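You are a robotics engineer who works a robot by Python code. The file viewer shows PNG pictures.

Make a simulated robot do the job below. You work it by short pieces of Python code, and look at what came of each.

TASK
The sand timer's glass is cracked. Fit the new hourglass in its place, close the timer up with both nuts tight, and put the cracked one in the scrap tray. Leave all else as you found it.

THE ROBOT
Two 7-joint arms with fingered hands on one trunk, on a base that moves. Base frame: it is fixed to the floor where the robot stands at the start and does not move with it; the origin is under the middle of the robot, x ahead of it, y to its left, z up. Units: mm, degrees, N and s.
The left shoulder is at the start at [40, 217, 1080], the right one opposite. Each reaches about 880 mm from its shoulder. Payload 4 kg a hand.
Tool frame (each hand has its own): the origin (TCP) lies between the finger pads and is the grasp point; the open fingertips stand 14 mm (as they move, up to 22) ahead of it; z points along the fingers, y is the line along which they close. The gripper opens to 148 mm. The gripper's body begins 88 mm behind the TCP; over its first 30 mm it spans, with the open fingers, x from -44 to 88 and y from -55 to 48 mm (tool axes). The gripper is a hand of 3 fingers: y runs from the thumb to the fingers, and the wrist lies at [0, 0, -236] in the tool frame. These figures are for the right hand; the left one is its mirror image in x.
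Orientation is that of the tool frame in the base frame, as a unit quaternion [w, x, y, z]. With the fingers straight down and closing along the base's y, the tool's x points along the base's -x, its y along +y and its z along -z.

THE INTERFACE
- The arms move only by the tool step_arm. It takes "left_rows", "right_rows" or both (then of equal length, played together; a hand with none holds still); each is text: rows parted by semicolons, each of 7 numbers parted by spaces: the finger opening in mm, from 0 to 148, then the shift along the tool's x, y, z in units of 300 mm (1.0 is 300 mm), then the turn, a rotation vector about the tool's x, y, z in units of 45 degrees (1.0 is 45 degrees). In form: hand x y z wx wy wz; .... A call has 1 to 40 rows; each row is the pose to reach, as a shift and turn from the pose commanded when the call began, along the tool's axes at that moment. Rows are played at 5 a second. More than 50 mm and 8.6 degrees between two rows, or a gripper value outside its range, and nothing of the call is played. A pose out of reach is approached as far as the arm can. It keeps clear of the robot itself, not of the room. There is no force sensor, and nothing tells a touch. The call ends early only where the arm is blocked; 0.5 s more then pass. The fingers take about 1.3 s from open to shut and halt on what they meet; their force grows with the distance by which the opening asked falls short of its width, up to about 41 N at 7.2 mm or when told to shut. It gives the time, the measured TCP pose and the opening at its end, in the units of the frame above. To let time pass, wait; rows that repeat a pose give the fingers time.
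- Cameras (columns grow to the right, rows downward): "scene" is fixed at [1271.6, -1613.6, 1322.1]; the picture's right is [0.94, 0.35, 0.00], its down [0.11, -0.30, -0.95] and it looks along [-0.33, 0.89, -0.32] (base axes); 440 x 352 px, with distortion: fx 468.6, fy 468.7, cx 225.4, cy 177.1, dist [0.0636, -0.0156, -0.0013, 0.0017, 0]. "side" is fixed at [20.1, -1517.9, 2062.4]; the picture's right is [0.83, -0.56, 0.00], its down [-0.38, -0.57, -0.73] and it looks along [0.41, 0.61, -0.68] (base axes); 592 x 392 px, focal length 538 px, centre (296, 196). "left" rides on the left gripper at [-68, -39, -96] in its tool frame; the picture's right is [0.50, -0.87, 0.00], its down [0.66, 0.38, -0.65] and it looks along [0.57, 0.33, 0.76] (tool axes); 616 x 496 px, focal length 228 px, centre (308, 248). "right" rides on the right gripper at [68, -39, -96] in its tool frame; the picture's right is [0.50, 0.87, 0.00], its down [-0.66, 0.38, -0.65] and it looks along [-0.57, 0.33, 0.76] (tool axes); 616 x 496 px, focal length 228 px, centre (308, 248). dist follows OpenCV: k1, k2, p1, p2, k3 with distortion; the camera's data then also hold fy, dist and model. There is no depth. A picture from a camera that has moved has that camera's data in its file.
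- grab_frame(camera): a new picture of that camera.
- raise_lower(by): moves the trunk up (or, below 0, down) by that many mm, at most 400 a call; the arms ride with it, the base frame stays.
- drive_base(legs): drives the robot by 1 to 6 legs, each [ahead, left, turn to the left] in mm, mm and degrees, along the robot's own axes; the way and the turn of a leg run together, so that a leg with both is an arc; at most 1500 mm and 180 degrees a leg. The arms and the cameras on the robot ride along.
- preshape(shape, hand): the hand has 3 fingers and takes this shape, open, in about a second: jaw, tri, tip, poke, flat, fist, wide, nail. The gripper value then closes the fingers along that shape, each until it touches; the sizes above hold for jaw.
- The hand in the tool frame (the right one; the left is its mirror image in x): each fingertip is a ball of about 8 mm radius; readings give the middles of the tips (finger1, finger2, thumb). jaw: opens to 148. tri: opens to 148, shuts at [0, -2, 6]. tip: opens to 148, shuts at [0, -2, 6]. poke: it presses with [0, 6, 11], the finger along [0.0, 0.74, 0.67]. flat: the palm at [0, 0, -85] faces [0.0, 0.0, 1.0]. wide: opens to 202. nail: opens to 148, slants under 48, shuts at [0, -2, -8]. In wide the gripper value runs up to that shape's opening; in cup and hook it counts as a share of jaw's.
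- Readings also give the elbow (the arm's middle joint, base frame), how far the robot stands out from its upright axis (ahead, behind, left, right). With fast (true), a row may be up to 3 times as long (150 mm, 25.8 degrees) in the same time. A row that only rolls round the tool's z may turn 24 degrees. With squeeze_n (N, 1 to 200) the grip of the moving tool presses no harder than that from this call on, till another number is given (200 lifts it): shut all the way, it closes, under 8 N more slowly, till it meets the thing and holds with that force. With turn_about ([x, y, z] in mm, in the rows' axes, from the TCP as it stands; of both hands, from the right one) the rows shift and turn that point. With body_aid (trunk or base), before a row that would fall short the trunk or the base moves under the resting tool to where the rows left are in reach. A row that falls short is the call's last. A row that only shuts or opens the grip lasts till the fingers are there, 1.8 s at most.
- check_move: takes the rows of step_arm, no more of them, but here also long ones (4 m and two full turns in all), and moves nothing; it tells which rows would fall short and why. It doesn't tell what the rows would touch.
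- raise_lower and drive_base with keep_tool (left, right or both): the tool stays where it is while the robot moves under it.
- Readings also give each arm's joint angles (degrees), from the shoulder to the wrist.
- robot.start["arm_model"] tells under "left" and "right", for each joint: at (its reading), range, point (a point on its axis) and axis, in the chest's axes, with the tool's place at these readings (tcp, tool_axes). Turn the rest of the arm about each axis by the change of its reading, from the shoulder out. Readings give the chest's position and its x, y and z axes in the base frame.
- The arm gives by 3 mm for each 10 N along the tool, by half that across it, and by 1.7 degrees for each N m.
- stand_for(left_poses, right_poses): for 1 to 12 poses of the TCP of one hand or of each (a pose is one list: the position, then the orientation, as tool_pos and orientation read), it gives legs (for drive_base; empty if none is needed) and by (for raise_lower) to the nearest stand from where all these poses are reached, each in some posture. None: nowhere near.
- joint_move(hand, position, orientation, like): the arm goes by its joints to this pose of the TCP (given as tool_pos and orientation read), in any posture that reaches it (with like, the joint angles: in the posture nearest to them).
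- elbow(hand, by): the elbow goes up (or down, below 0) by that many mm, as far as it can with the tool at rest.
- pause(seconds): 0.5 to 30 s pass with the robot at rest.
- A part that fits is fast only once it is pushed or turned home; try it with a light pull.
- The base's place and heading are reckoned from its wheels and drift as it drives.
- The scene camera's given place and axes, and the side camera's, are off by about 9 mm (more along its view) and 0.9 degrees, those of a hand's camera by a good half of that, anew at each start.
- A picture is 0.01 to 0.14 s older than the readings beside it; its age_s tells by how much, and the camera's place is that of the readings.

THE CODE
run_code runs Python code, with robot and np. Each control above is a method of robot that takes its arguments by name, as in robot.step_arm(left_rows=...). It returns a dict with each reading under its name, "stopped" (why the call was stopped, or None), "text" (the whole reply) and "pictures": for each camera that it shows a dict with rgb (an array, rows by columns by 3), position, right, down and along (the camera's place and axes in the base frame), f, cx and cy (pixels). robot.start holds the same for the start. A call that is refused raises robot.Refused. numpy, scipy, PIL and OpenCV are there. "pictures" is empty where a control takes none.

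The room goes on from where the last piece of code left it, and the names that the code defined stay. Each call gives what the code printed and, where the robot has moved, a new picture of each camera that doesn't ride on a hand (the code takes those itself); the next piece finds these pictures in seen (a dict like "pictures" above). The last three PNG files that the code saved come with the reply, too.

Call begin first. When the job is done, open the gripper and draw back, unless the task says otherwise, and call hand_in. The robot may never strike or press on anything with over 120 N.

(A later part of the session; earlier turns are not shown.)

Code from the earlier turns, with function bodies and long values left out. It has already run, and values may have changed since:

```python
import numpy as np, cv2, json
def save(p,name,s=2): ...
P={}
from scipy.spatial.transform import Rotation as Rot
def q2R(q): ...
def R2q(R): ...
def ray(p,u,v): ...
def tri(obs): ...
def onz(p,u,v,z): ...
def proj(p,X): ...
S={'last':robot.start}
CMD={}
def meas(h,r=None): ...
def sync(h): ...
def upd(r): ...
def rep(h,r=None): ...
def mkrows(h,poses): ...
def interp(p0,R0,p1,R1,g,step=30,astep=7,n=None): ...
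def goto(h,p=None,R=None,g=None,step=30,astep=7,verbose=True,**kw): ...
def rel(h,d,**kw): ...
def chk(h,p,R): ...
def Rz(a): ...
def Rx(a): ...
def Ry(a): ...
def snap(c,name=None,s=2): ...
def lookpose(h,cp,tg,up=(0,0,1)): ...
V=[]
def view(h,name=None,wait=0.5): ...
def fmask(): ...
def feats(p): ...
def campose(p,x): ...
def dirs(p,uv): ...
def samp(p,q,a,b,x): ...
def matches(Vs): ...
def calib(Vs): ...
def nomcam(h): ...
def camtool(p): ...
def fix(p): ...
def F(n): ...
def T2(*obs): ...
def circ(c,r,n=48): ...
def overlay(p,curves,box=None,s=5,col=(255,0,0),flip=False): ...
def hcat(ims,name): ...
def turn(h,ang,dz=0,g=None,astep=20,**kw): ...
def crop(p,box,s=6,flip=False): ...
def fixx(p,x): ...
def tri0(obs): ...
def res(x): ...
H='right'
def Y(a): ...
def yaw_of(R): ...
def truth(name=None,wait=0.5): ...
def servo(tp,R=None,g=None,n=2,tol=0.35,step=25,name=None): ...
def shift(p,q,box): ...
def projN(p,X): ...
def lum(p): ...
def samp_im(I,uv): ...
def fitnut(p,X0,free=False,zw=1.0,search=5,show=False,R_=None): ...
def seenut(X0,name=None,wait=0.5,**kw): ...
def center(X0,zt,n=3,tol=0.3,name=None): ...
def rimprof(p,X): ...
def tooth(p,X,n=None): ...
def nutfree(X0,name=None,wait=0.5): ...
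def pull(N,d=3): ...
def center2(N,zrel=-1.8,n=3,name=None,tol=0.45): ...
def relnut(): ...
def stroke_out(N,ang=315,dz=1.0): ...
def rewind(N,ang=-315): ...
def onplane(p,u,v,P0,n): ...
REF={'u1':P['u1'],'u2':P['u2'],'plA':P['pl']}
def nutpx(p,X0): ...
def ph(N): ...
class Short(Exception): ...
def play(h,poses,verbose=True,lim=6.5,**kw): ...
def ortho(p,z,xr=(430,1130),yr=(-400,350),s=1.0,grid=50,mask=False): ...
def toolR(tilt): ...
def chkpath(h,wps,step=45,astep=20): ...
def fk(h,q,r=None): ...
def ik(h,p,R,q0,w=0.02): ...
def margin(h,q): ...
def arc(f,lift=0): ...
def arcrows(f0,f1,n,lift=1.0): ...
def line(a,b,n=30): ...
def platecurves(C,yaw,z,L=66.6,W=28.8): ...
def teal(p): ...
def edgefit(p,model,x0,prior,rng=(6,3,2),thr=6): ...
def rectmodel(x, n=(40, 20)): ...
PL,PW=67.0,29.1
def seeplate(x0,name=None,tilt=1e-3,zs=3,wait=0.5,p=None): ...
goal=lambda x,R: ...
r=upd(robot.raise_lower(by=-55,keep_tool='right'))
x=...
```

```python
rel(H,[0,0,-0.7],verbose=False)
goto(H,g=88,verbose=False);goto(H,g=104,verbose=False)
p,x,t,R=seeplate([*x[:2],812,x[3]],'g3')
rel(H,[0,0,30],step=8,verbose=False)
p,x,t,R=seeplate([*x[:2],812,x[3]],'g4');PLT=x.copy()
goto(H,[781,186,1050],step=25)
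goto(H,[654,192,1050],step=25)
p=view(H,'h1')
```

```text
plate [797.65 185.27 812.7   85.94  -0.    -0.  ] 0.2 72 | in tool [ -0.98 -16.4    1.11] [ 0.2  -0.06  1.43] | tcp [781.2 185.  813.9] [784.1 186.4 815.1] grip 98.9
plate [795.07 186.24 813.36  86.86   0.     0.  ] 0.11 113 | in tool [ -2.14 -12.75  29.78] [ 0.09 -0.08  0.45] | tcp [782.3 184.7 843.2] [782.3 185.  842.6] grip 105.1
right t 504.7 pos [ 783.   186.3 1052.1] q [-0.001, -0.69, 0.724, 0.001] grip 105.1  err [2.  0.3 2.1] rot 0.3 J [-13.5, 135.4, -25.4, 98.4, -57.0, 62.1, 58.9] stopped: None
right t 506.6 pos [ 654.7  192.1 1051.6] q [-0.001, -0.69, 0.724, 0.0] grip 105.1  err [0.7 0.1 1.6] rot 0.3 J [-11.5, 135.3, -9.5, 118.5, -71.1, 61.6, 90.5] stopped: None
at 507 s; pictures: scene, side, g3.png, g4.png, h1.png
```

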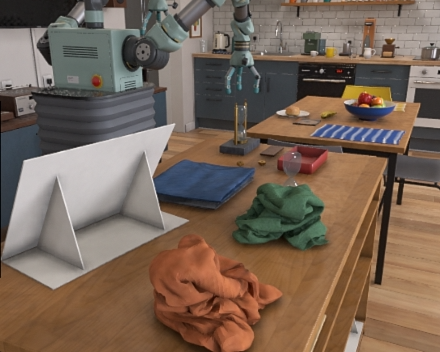

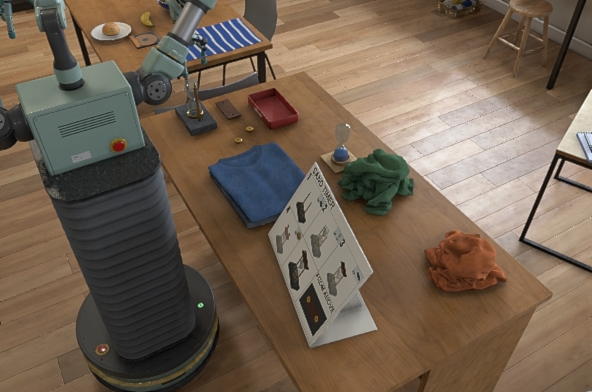

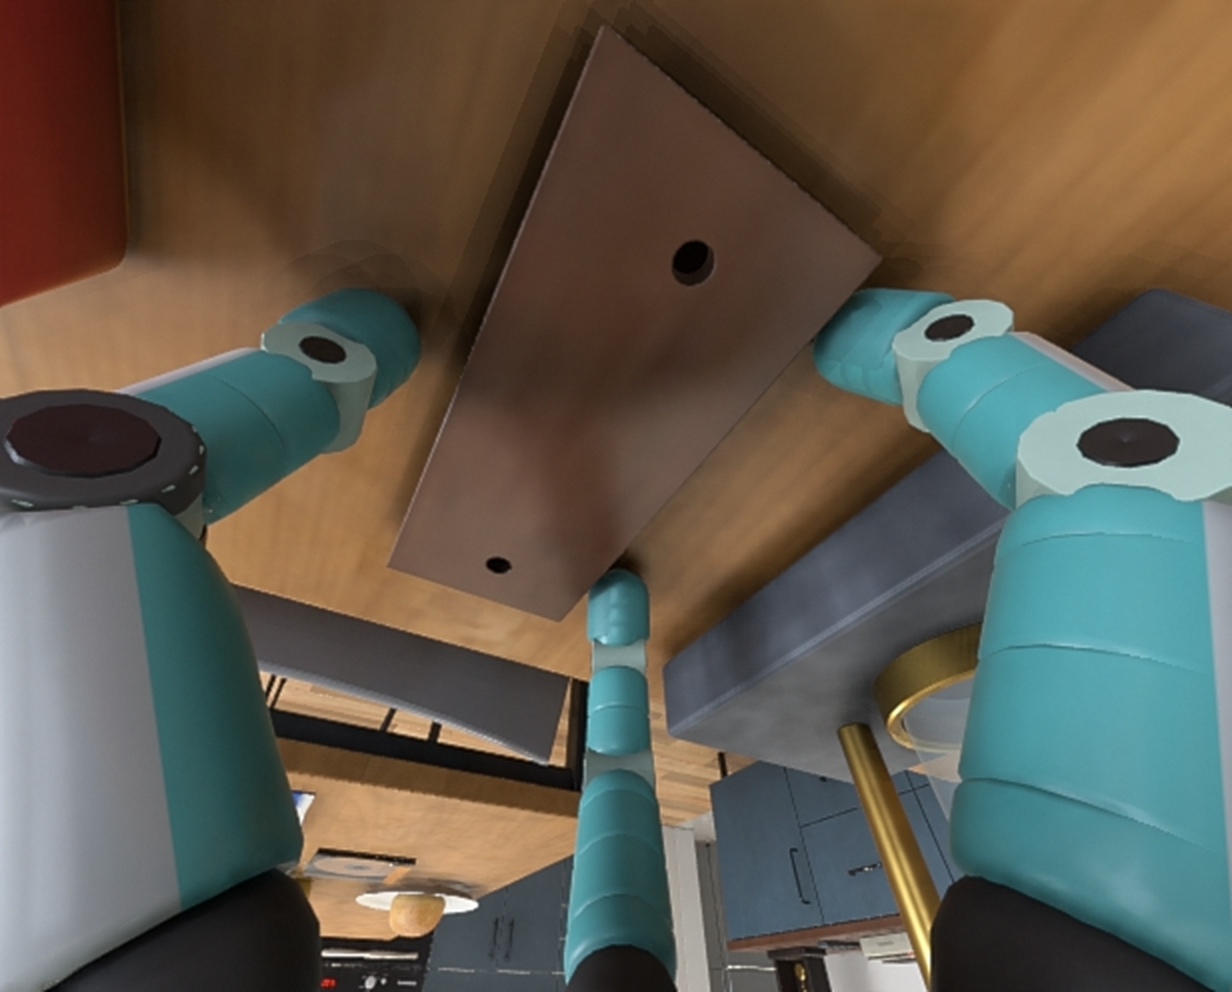

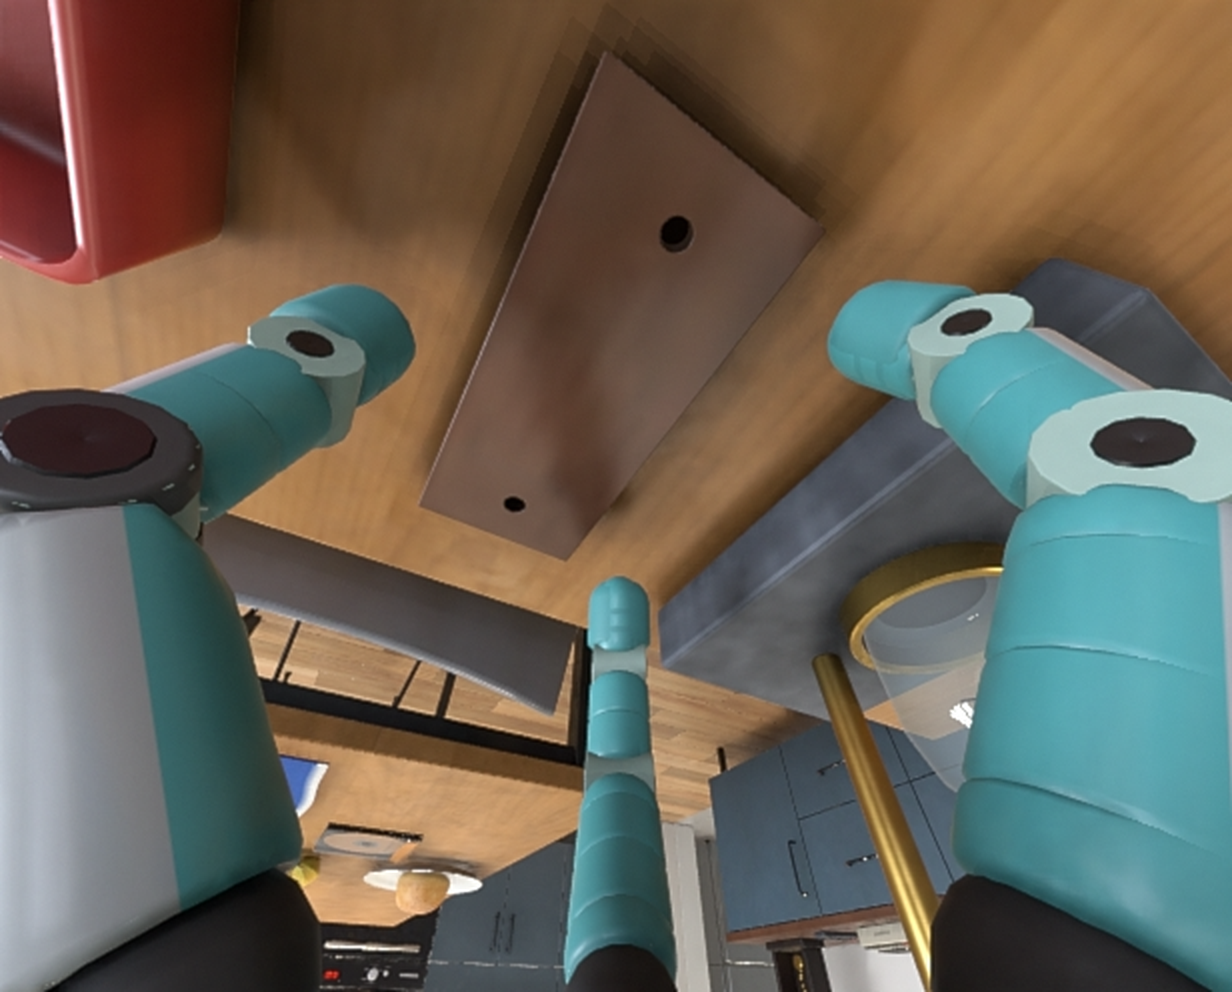

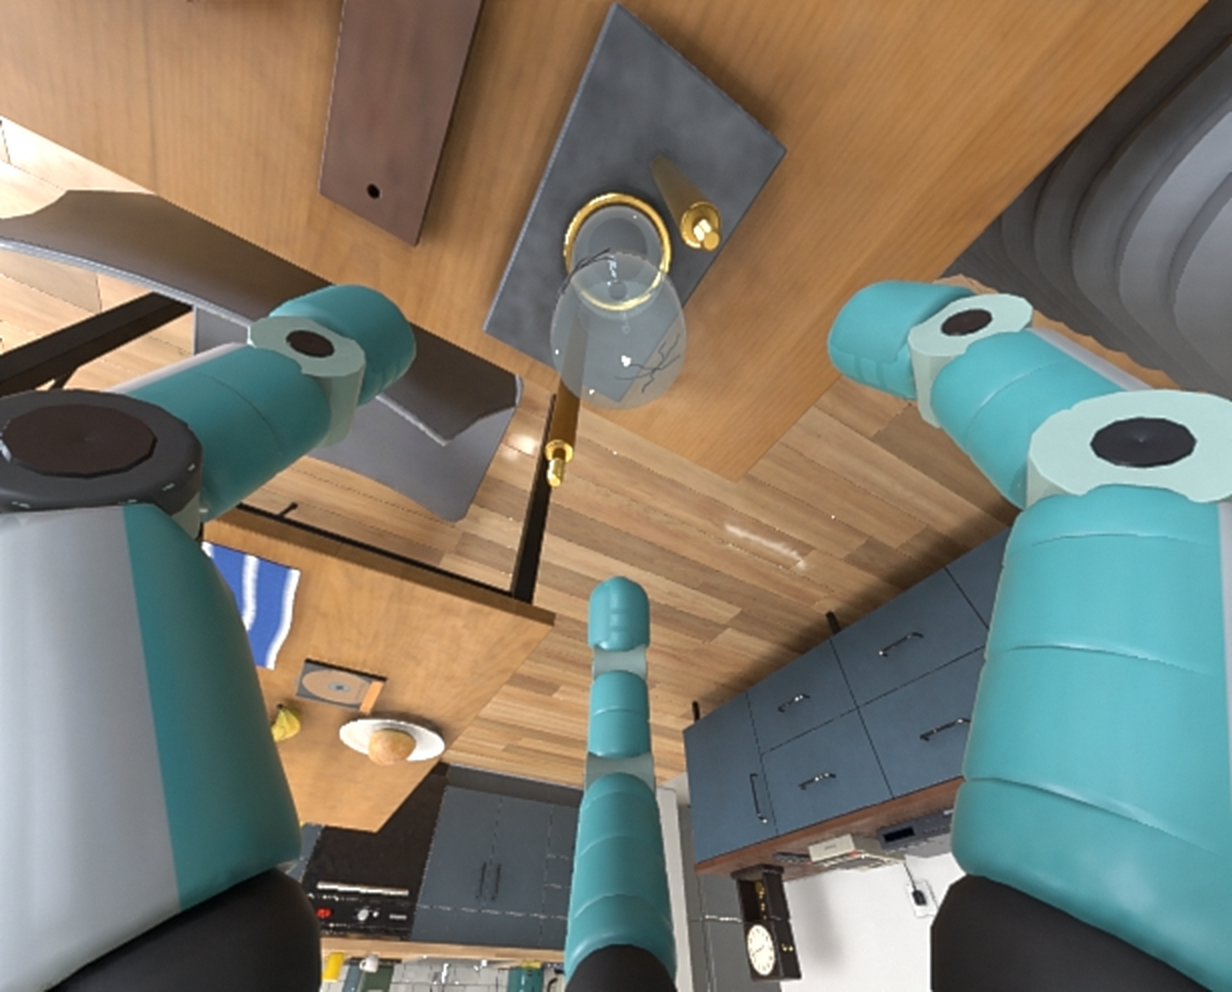

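```python
CT=np.array([654.3,192.2])
def ringmodel(x):
    t=np.linspace(0,2*np.pi,72,endpoint=False);U=np.c_[np.cos(t),np.sin(t),0*t];T=np.c_[-np.sin(t),np.cos(t),0*t]
    return np.r_[x[:3]+x[3]*U,x[:3]+x[4]*U],np.r_[T,T]
def glasscurves(c,zb,ax=(0,0,1)):
    ax=np.array(ax,float);ax/=np.linalg.norm(ax);Rg=Rot.align_vectors([ax],[[0,0,1]])[0].as_matrix()
    return [[np.array([c[0],c[1],zb])+Rg@q for q in circ([0,0,z],r)] for z,r in [(0,22),(6,26),(35,26),(75,3),(115,26),(144,26),(150,22)]]
u_=Rz(87)@[1,0,0]
studs=[circ([*(CT+s*48.7*u_[:2]),z],r,16) for s in (1,-1) for z,r in [(1002.4,1.9),(983,5.5)]]
a=overlay(F('h1'),glasscurves(CT,830.5)+studs,s=5,col=(0,255,0))
b=overlay(F('t6'),glasscurves(CT,830.5)+[circ([*CT,841],r) for r in (28,31.5)],s=4,col=(0,255,0))
hcat([a,b],'ov.png')
for n in ['h1','t6','g5']:
    print(edgefit(P[n],ringmodel,[*CT,841,28,31.5],[3,3,3,3,3],rng=(2,1.5,1.5)))
```

```text
(array([653.56191317, 192.6860346 , 841.16891636,  27.96482788,
        31.46510606]), 0.22, 134)
(array([654.55122206, 192.85060359, 840.49766565,  28.80413668,
        28.81875007]), 0.18, 124)
(array([655.22791366, 194.66250118, 840.32446669,  27.47455175,
        27.47702296]), 0.31, 58)
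at 507 s; pictures: ov.png
```

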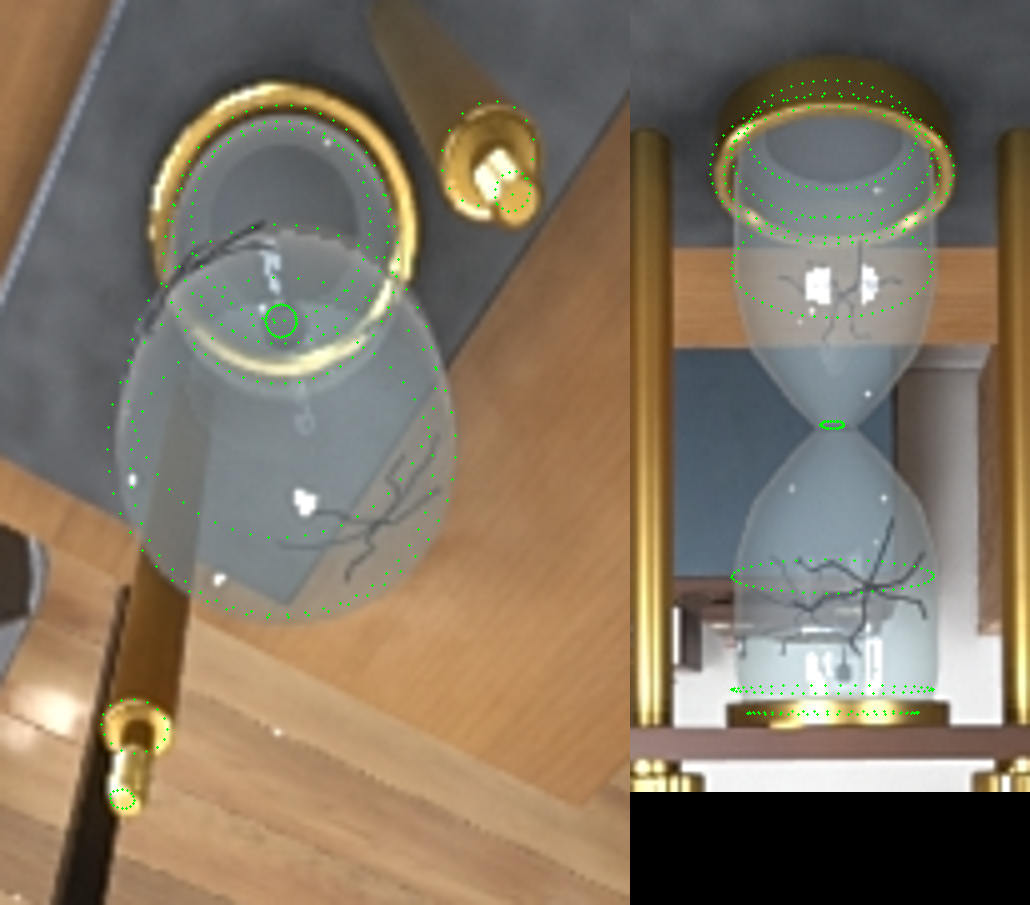

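```python
p=servo([654.0,192.6,1022],Y(87),g=72,n=1,tol=0.7,step=12)
rel(H,[0,0,-30],step=6,verbose=False);p,t,R=truth('h2');print(t.round(1))
overlay(fix(p),glasscurves(CT,830.5)+studs,s=4,col=(0,255,0)).save('ov.png')
```

```text
servo err [0.55 1.91 0.81] [-0.13 -0.05  0.37] J [-15.7, 134.0, -9.3, 119.3, -73.4, 56.8, 94.6] it 1
[654.7 193.4 992.3]
at 512 s; pictures: scene, side, h2.png, ov.png
```

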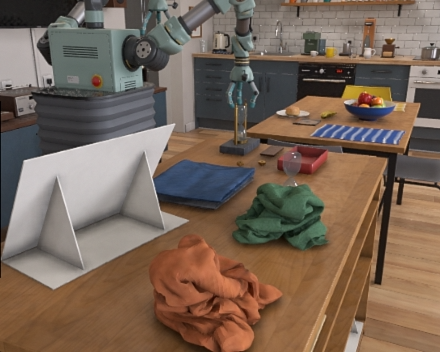

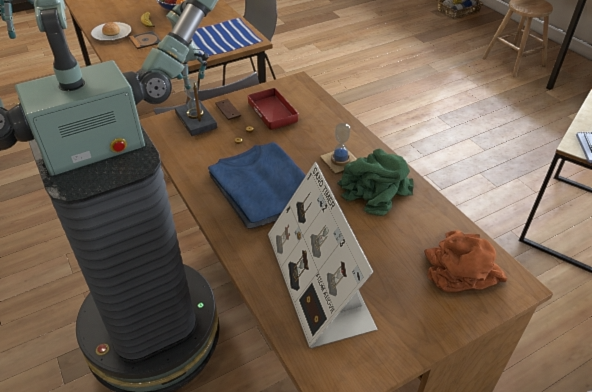

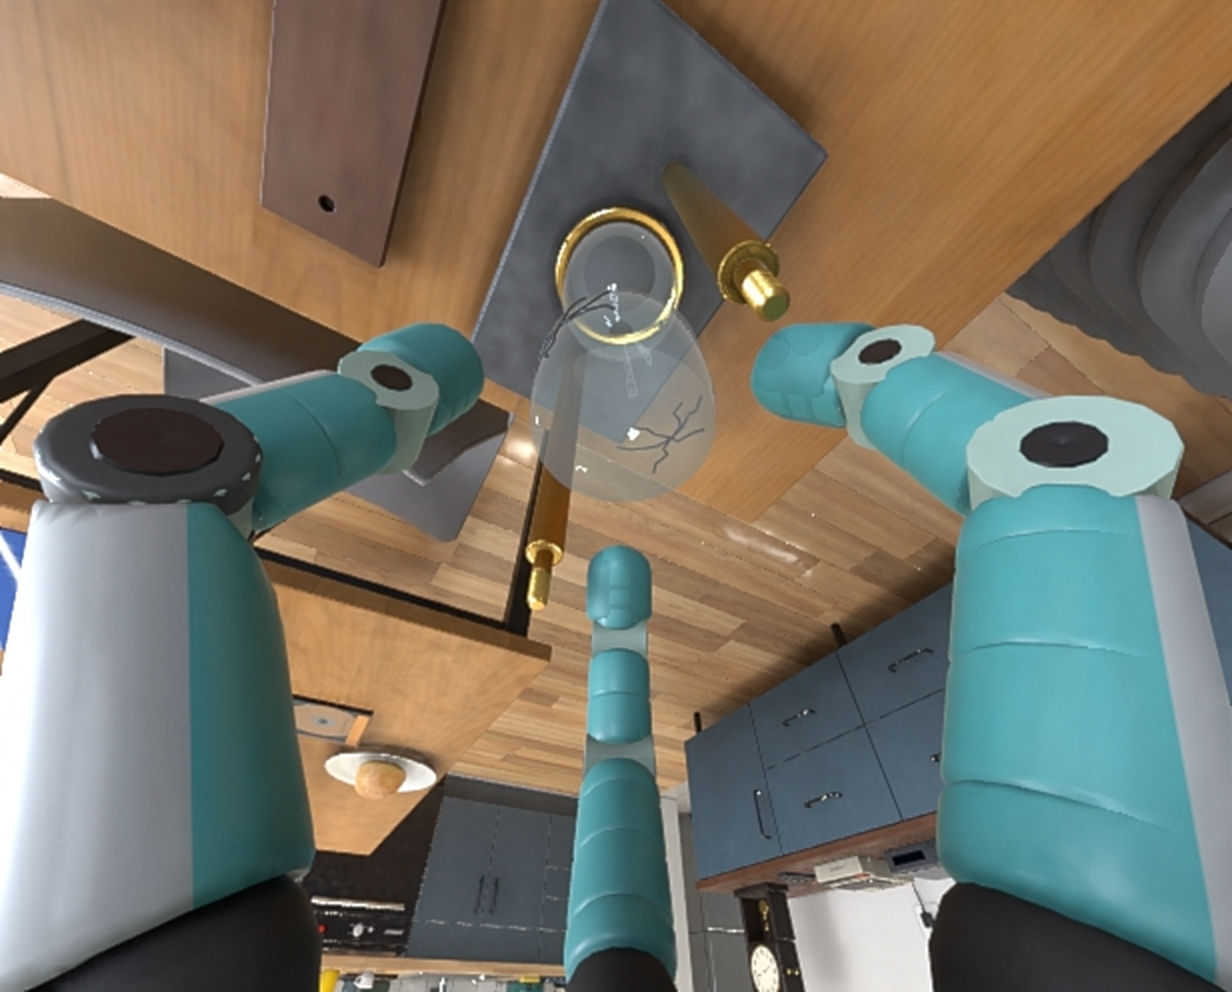

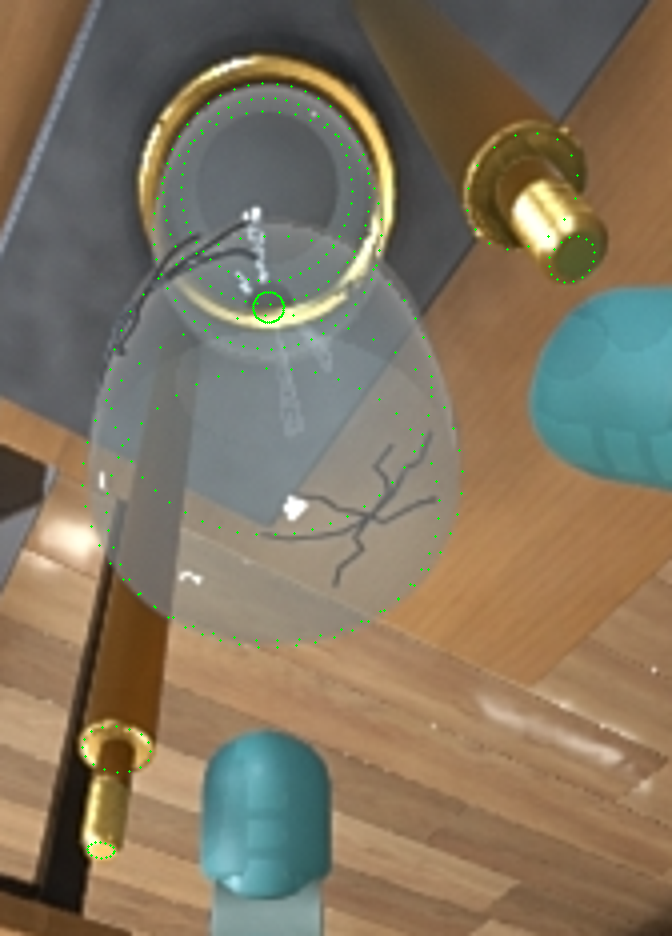

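```python
rel(H,[-0.3,-1.0,-26],step=5,verbose=False);p,t,R=truth('h2');print(t.round(1),p['tool'][0])
goto(H,g=58,squeeze_n=7,verbose=False)
goto(H,g=0,squeeze_n=7);upd(robot.pause(seconds=1.2));p,t,R=truth('h3');print(t.round(1),S['last'][H+'_grip_width'],S['last'][H+'_fingertips'])
GZ=t[2]-830.5
rel(H,[0,0,18],step=3,verbose=False);p,t,R=truth('h4');print(t.round(1),S['last'][H+'_grip_width'],S['last'][H+'_fingertips'])
hcat([overlay(F(n),glasscurves(camtool(P[n])[0],camtool(P[n])[0][2]-GZ),s=4,col=(0,255,0)) for n in ['h3','h4']],'ov.png')
```

```text
[654.5 192.9 967.8] [655.7 194.7 967.5]
right t 516.2 pos [655.9 194.9 967.3] q [-0.001, -0.691, 0.723, 0.0] grip 45.6  err [2.2 3.3 1.3] rot 0.4 J [-24.2, 132.0, -9.3, 120.4, -78.9, 47.8, 103.1] stopped: None
[654.5 192.9 967.6] 45.8 [[26.4, 14.3, 5.7], [-26.8, 16.0, 5.8], [0.0, -30.8, 6.6]]
[654.3 192.3 984.2] 45.8 [[26.4, 14.3, 5.7], [-26.8, 16.0, 5.8], [0.0, -30.8, 6.6]]
at 520 s; pictures: scene, side, h3.png, h4.png, ov.png
```

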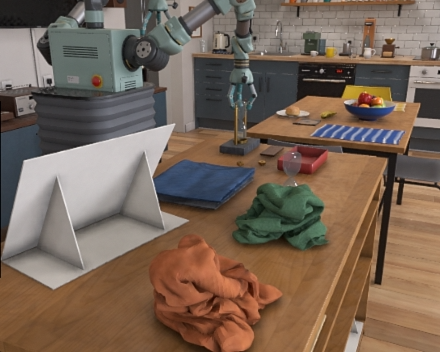

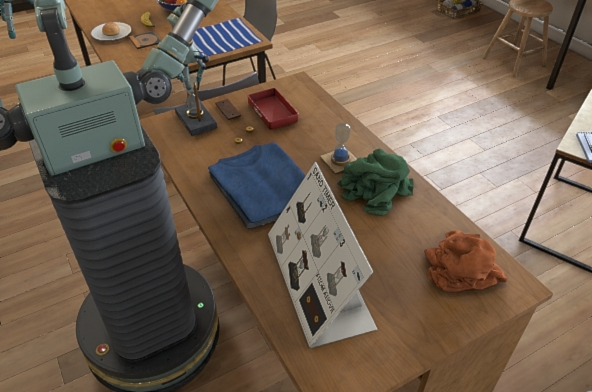

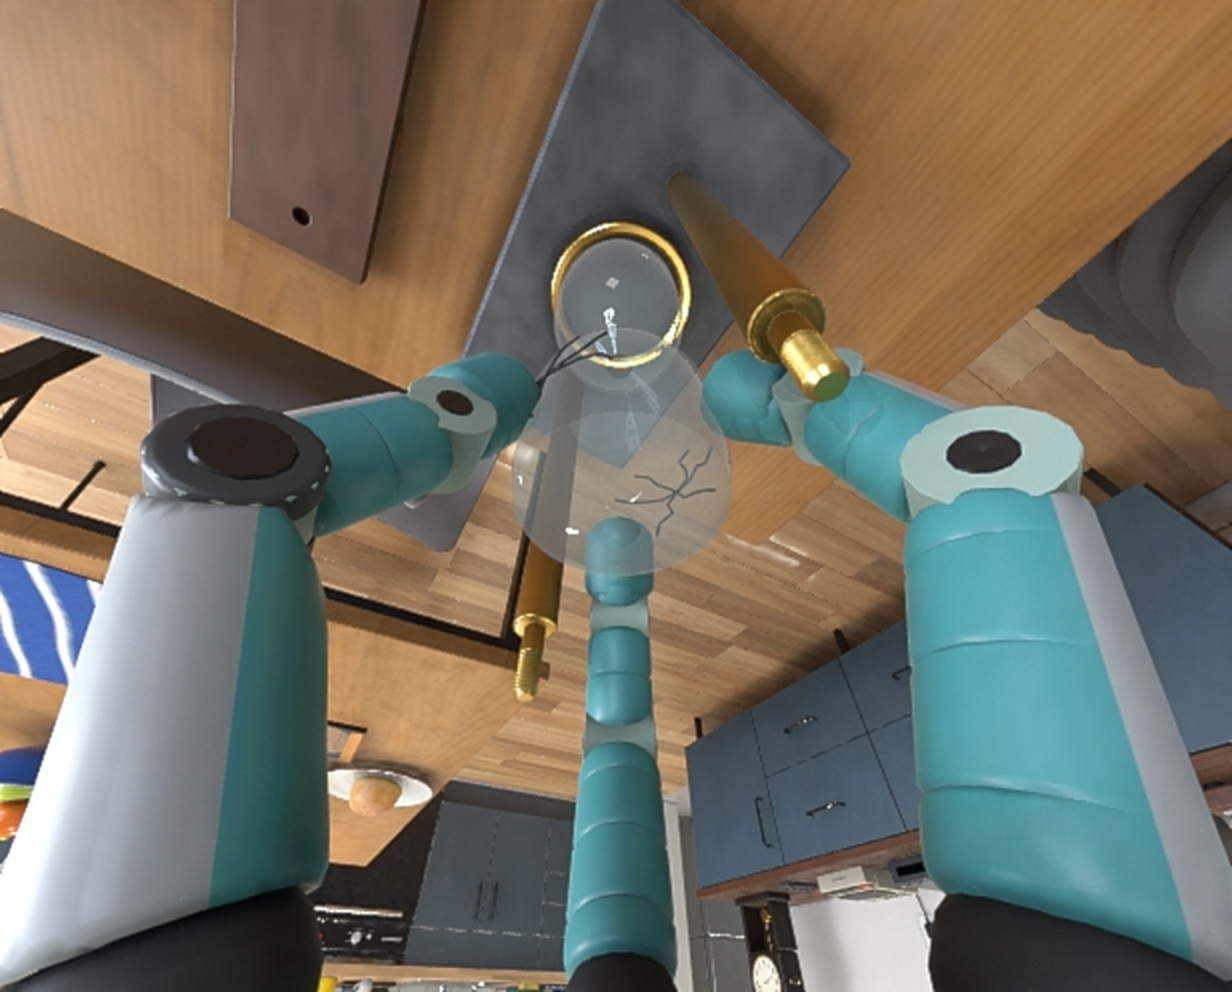

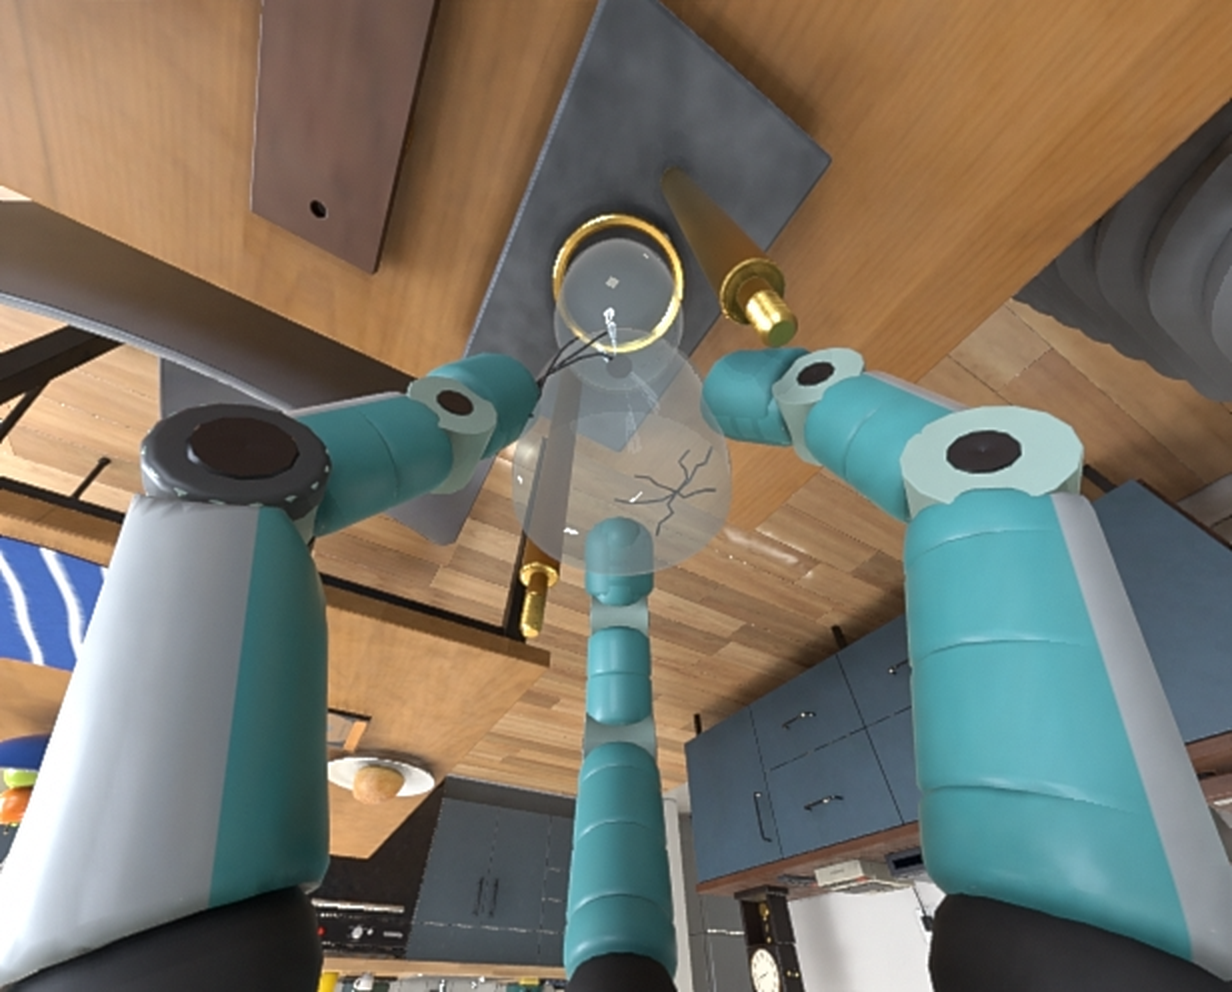

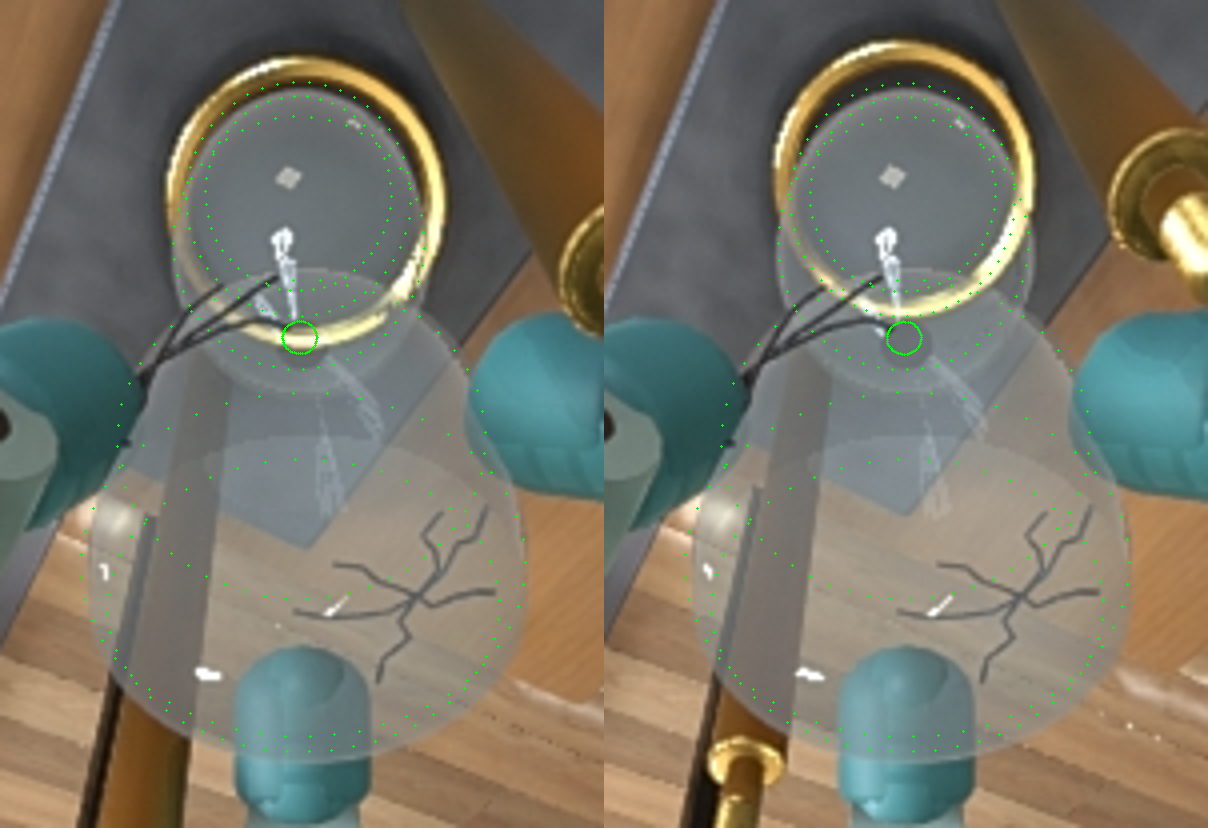

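```python
REF['gl0']=P['h3'];REF['gl17']=P['h4']
rel(H,[0,0,60],step=8)
view(H,'h5')
hcat([ortho(F('y3'),800,xr=(700,1150),yr=(-420,100),s=1.2),ortho(F('a2'),800,xr=(700,1150),yr=(-420,100),s=1.2)],'ov.png')
chkpath(H,[([800,100,1060],Y(87)),([950,-130,1060],Y(87)),([950,-130,935],Y(87))])
```

```text
right t 522.1 pos [ 656.2  193.1 1045.6] q [0.0, -0.69, 0.724, 0.0] grip 45.8  err [2.5 1.5 1.6] rot 0.2 J [-12.5, 135.1, -9.5, 118.4, -71.3, 60.4, 91.1] stopped: None
14 every row is in reach
right fingertips at the last pose, as now bent (base frame): [[937.0, -153.0, 929.0], [938.0, -99.0, 929.0], [983.0, -129.0, 929.0]]
at 523 s; pictures: scene, side, h5.png, ov.png
```

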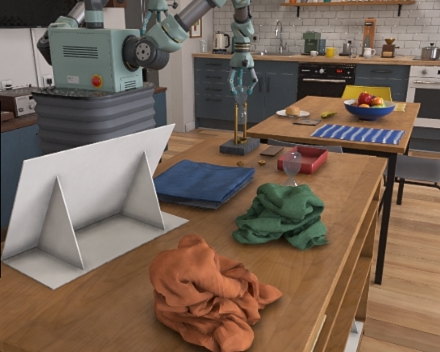

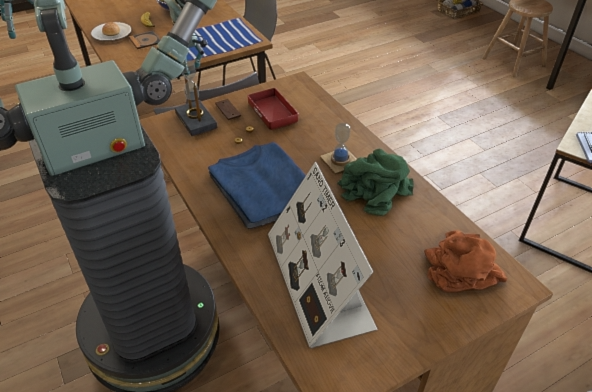

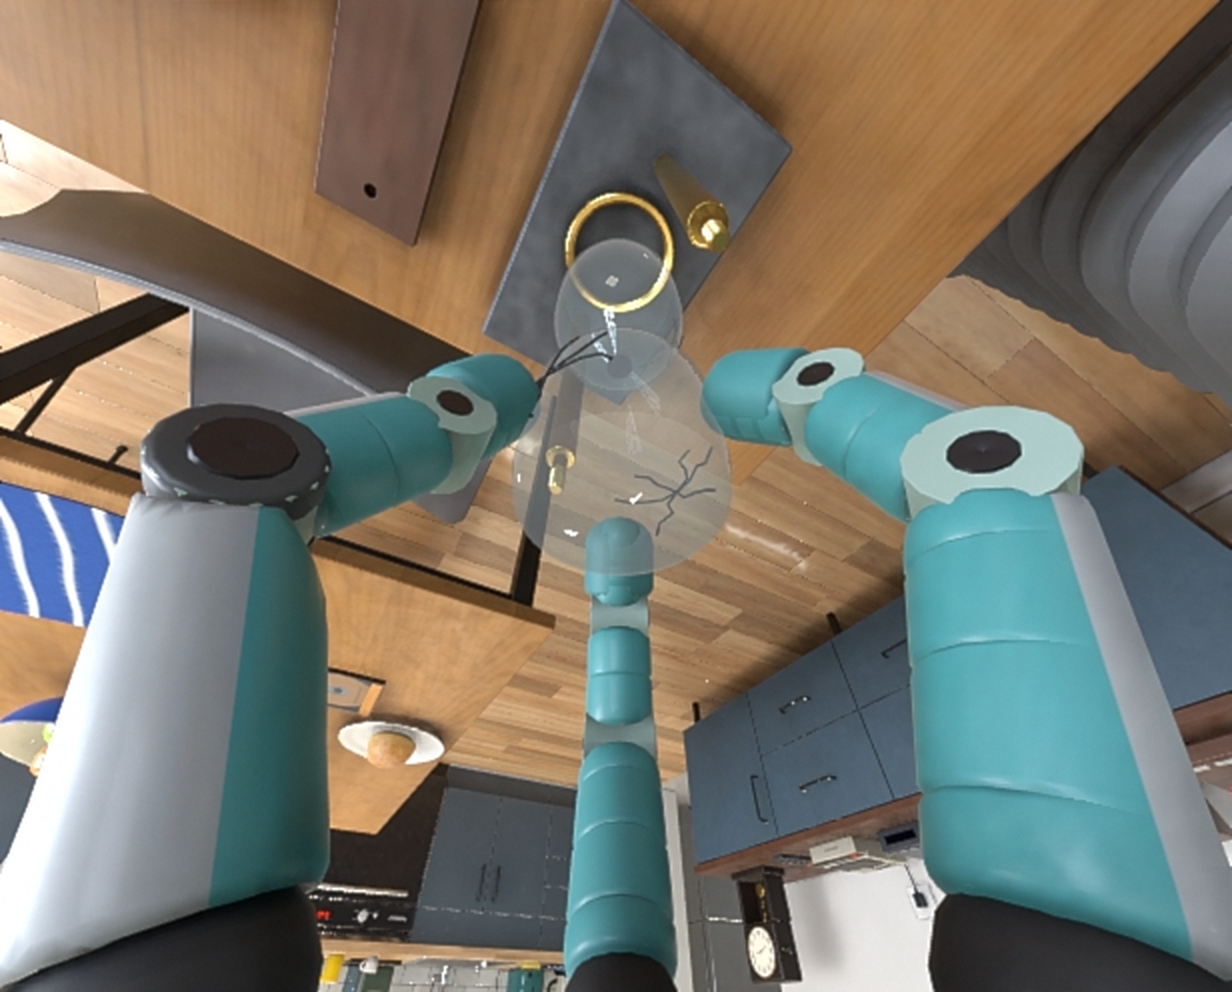

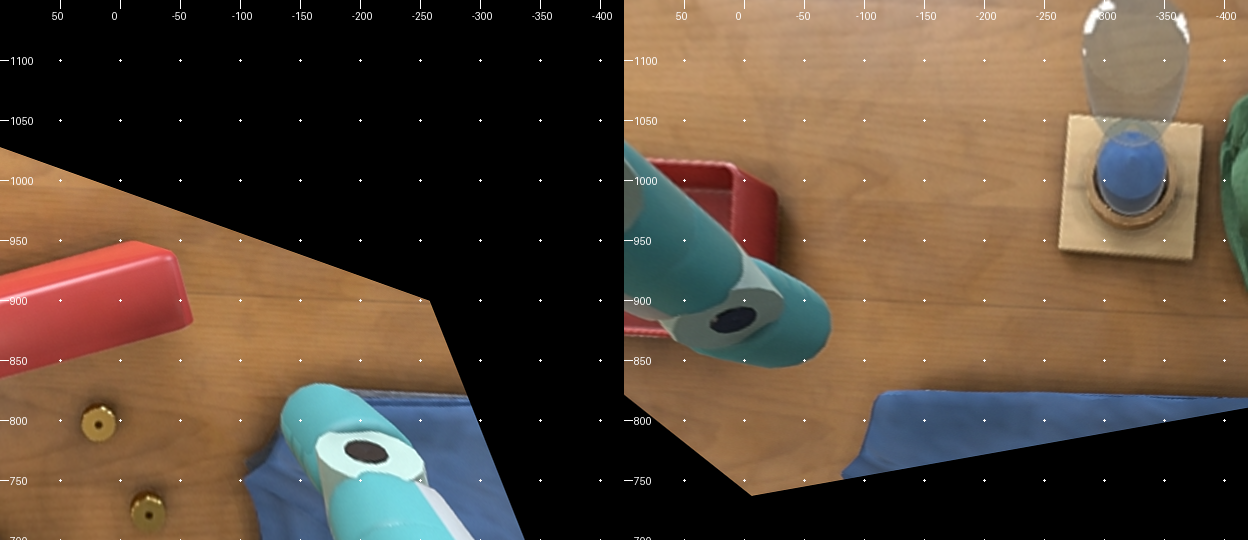

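```python
print(GZ)
rel(H,110*np.array([0.9986,-0.052,0]),step=12,verbose=False)
goto(H,[960,-115,1045],step=22)
p=servo([960,-115,948],n=1,tol=0.8,step=12,name='h5')
def glassshift(p,q): return shift(p,q,(300,215,365,275))
for dz in [-6,-3,-2,-1.5,-1.5]:
    rel(H,[0,0,dz],step=2,verbose=False);p,t,R=truth('h6')
    print(CMD[H][0].round(1),t.round(1),p['tool'][0],S['last'][H+'_fingertips'])
```

```text
137.08707602016204
right t 529.2 pos [ 962.  -112.3 1044.8] q [-0.001, -0.69, 0.723, 0.0] grip 45.7  err [ 2.   2.7 -0.2] rot 0.3 J [30.9, 128.8, -78.1, 77.3, -66.4, 77.1, 10.4] stopped: None
servo err [ 0.31  0.17 -0.32] [-0.03  0.02  0.39] J [37.9, 121.3, -88.7, 79.6, -67.7, 64.2, 18.2] it 1
[ 960. -115.  942.] [ 961.3 -114.8  941.8] [ 961.2 -114.2  942.6] [[27.4, 15.7, 6.5], [-27.1, 15.0, 5.5], [0.0, -30.8, 6.6]]
[ 960. -115.  939.] [ 960.9 -113.4  938.2] [ 961.4 -113.5  938.8] [[27.4, 15.7, 6.5], [-27.0, 15.9, 6.7], [0.0, -30.8, 6.6]]
[ 960. -115.  937.] [ 960.1 -114.2  936.7] [ 960.9 -115.3  937. ] [[27.4, 15.7, 6.5], [-27.0, 15.9, 6.7], [0.0, -30.8, 6.6]]
[ 960.  -115.   935.5] [ 960.2 -112.9  935.3] [ 961.2 -114.6  935.7] [[27.4, 15.7, 6.5], [-27.0, 15.9, 6.7], [0.0, -30.8, 6.6]]
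[ 960. -115.  934.] [ 959.7 -113.4  933.2] [ 960.7 -112.5  935.1] [[27.4, 15.7, 6.5], [-27.0, 15.9, 6.7], [0.0, -30.8, 6.6]]
at 539 s; pictures: scene, side, h5.png, h6.png
```

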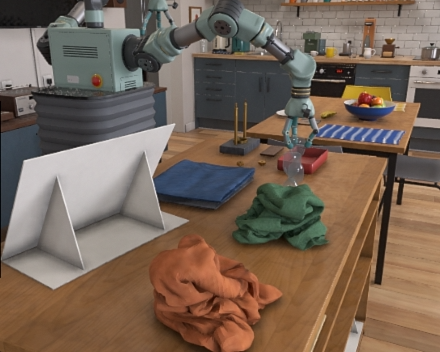

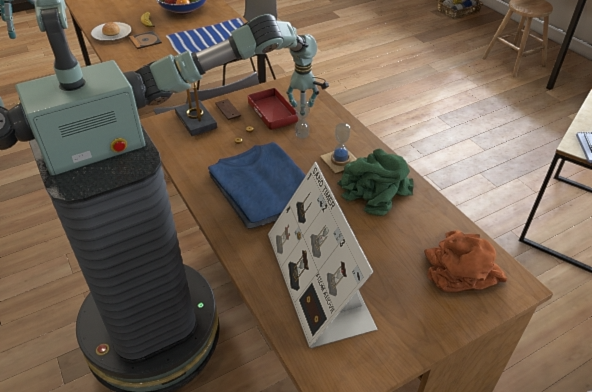

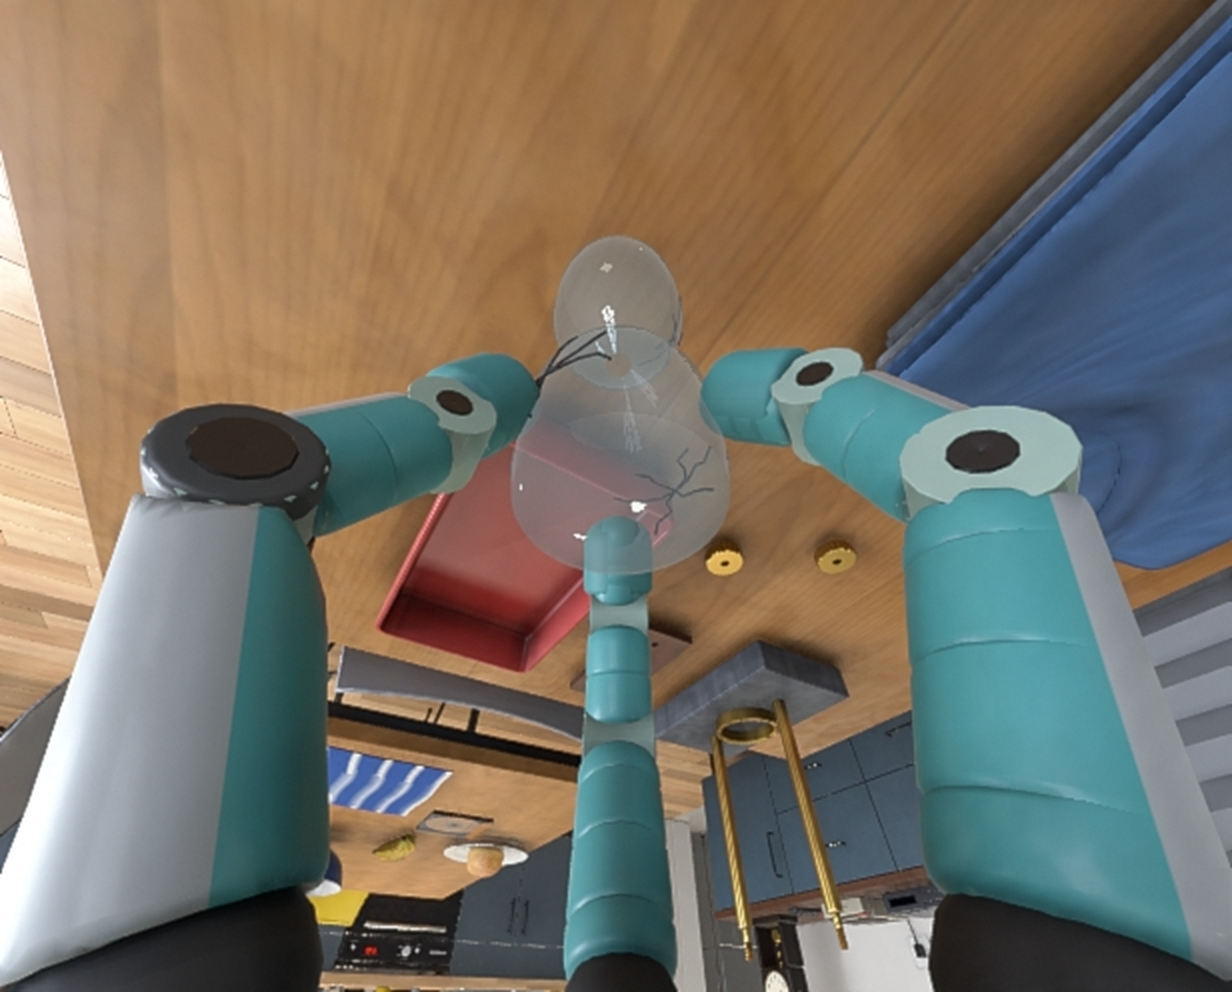

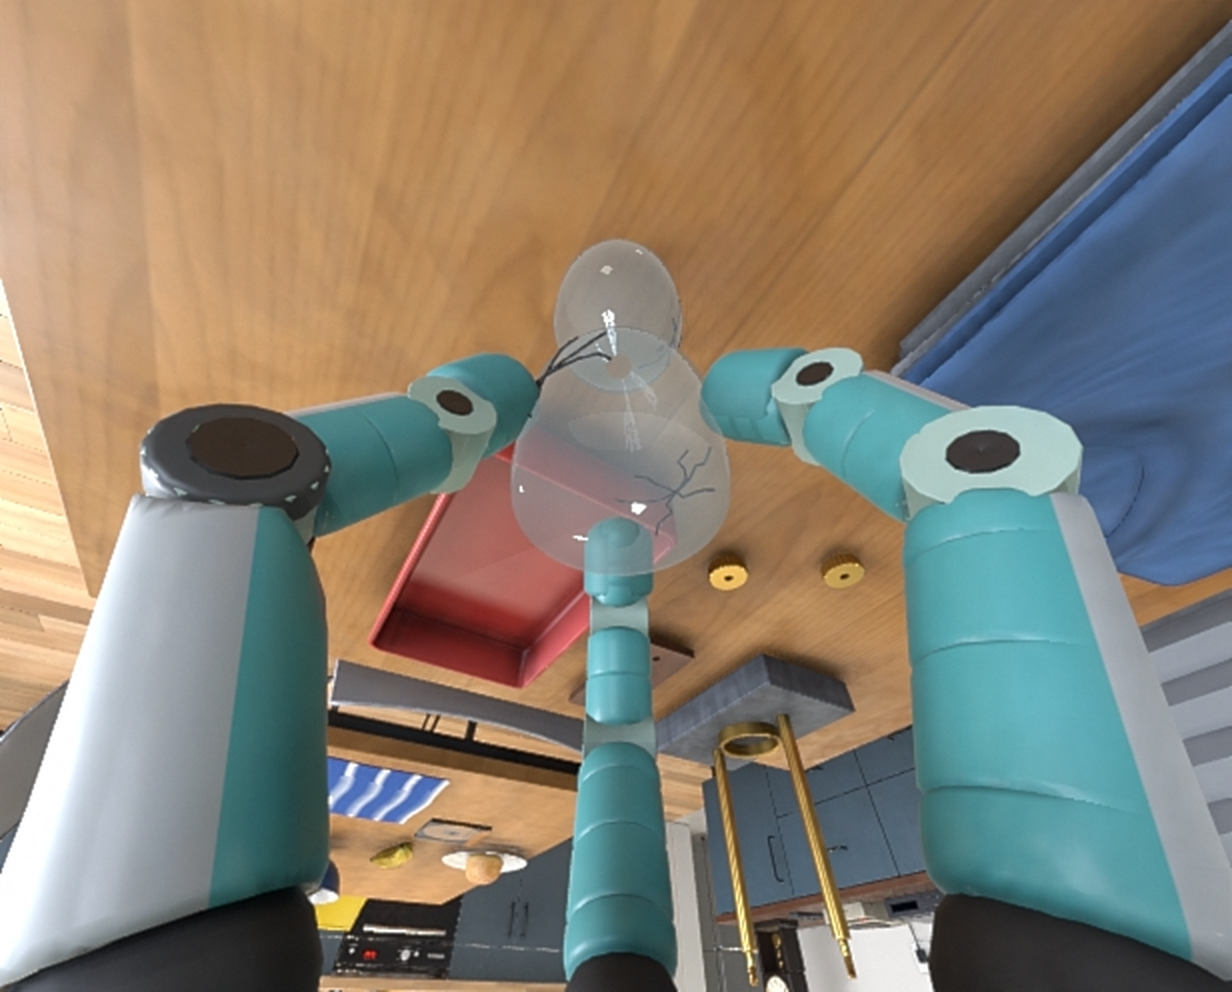

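```python
for p in V[-6:]:
    print(camtool(p)[0][2].round(1),shift(V[-6],p,(335,218,362,252)),shift(V[-6],p,(290,112,330,135)))
```

```text
947.7 (array([-0.02,  0.02]), 0.995) (array([-0.04, -0.03]), 0.998)
941.8 (array([-0.06,  0.02]), 0.981) (array([-0.05,  0.02]), 0.992)
938.2 (array([0.22, 0.42]), 0.953) (array([-0.2 ,  1.57]), 0.974)
936.7 (array([0.23, 0.42]), 0.954) (array([-0.23,  1.59]), 0.97)
935.3 (array([0.22, 0.42]), 0.945) (array([-0.2 ,  1.63]), 0.966)
933.2 (array([0.2, 0.4]), 0.941) (array([-0.18,  1.6 ]), 0.96)
at 539 s; pictures: none, as the robot has not moved
```

```python
def probe(n,dz=-1.5,bg=(350,275,440,300)):
    p0=V[-1];prev=p0
    for k in range(n):
        rel(H,[0,0,dz],step=2,verbose=False);p,t,R=truth('h6')
        g=shift(p0,p,(335,218,362,252))[0];b=shift(prev,p,bg)[0];prev=p
        print(CMD[H][0][2].round(1),t[2].round(1),p['tool'][0][2],'glass',g,'bottom',shift(p0,p,(290,112,330,135))[0],'bg step',b)
        if abs(g[1])>0.35: break
for a,b in zip(V[-5:-1],V[-4:]): print('bg',shift(a,b,(350,275,440,300))[0])
probe(4)
```

```text
bg [0.57 1.92]
bg [0.29 0.98]
bg [0.33 0.9 ]
bg [0.53 0.42]
932.5 932.8 934.4 glass [0.19 0.48] bottom [0.77 0.2 ] bg step [0.33 0.89]
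at 540 s; pictures: scene, side, h6.png
```

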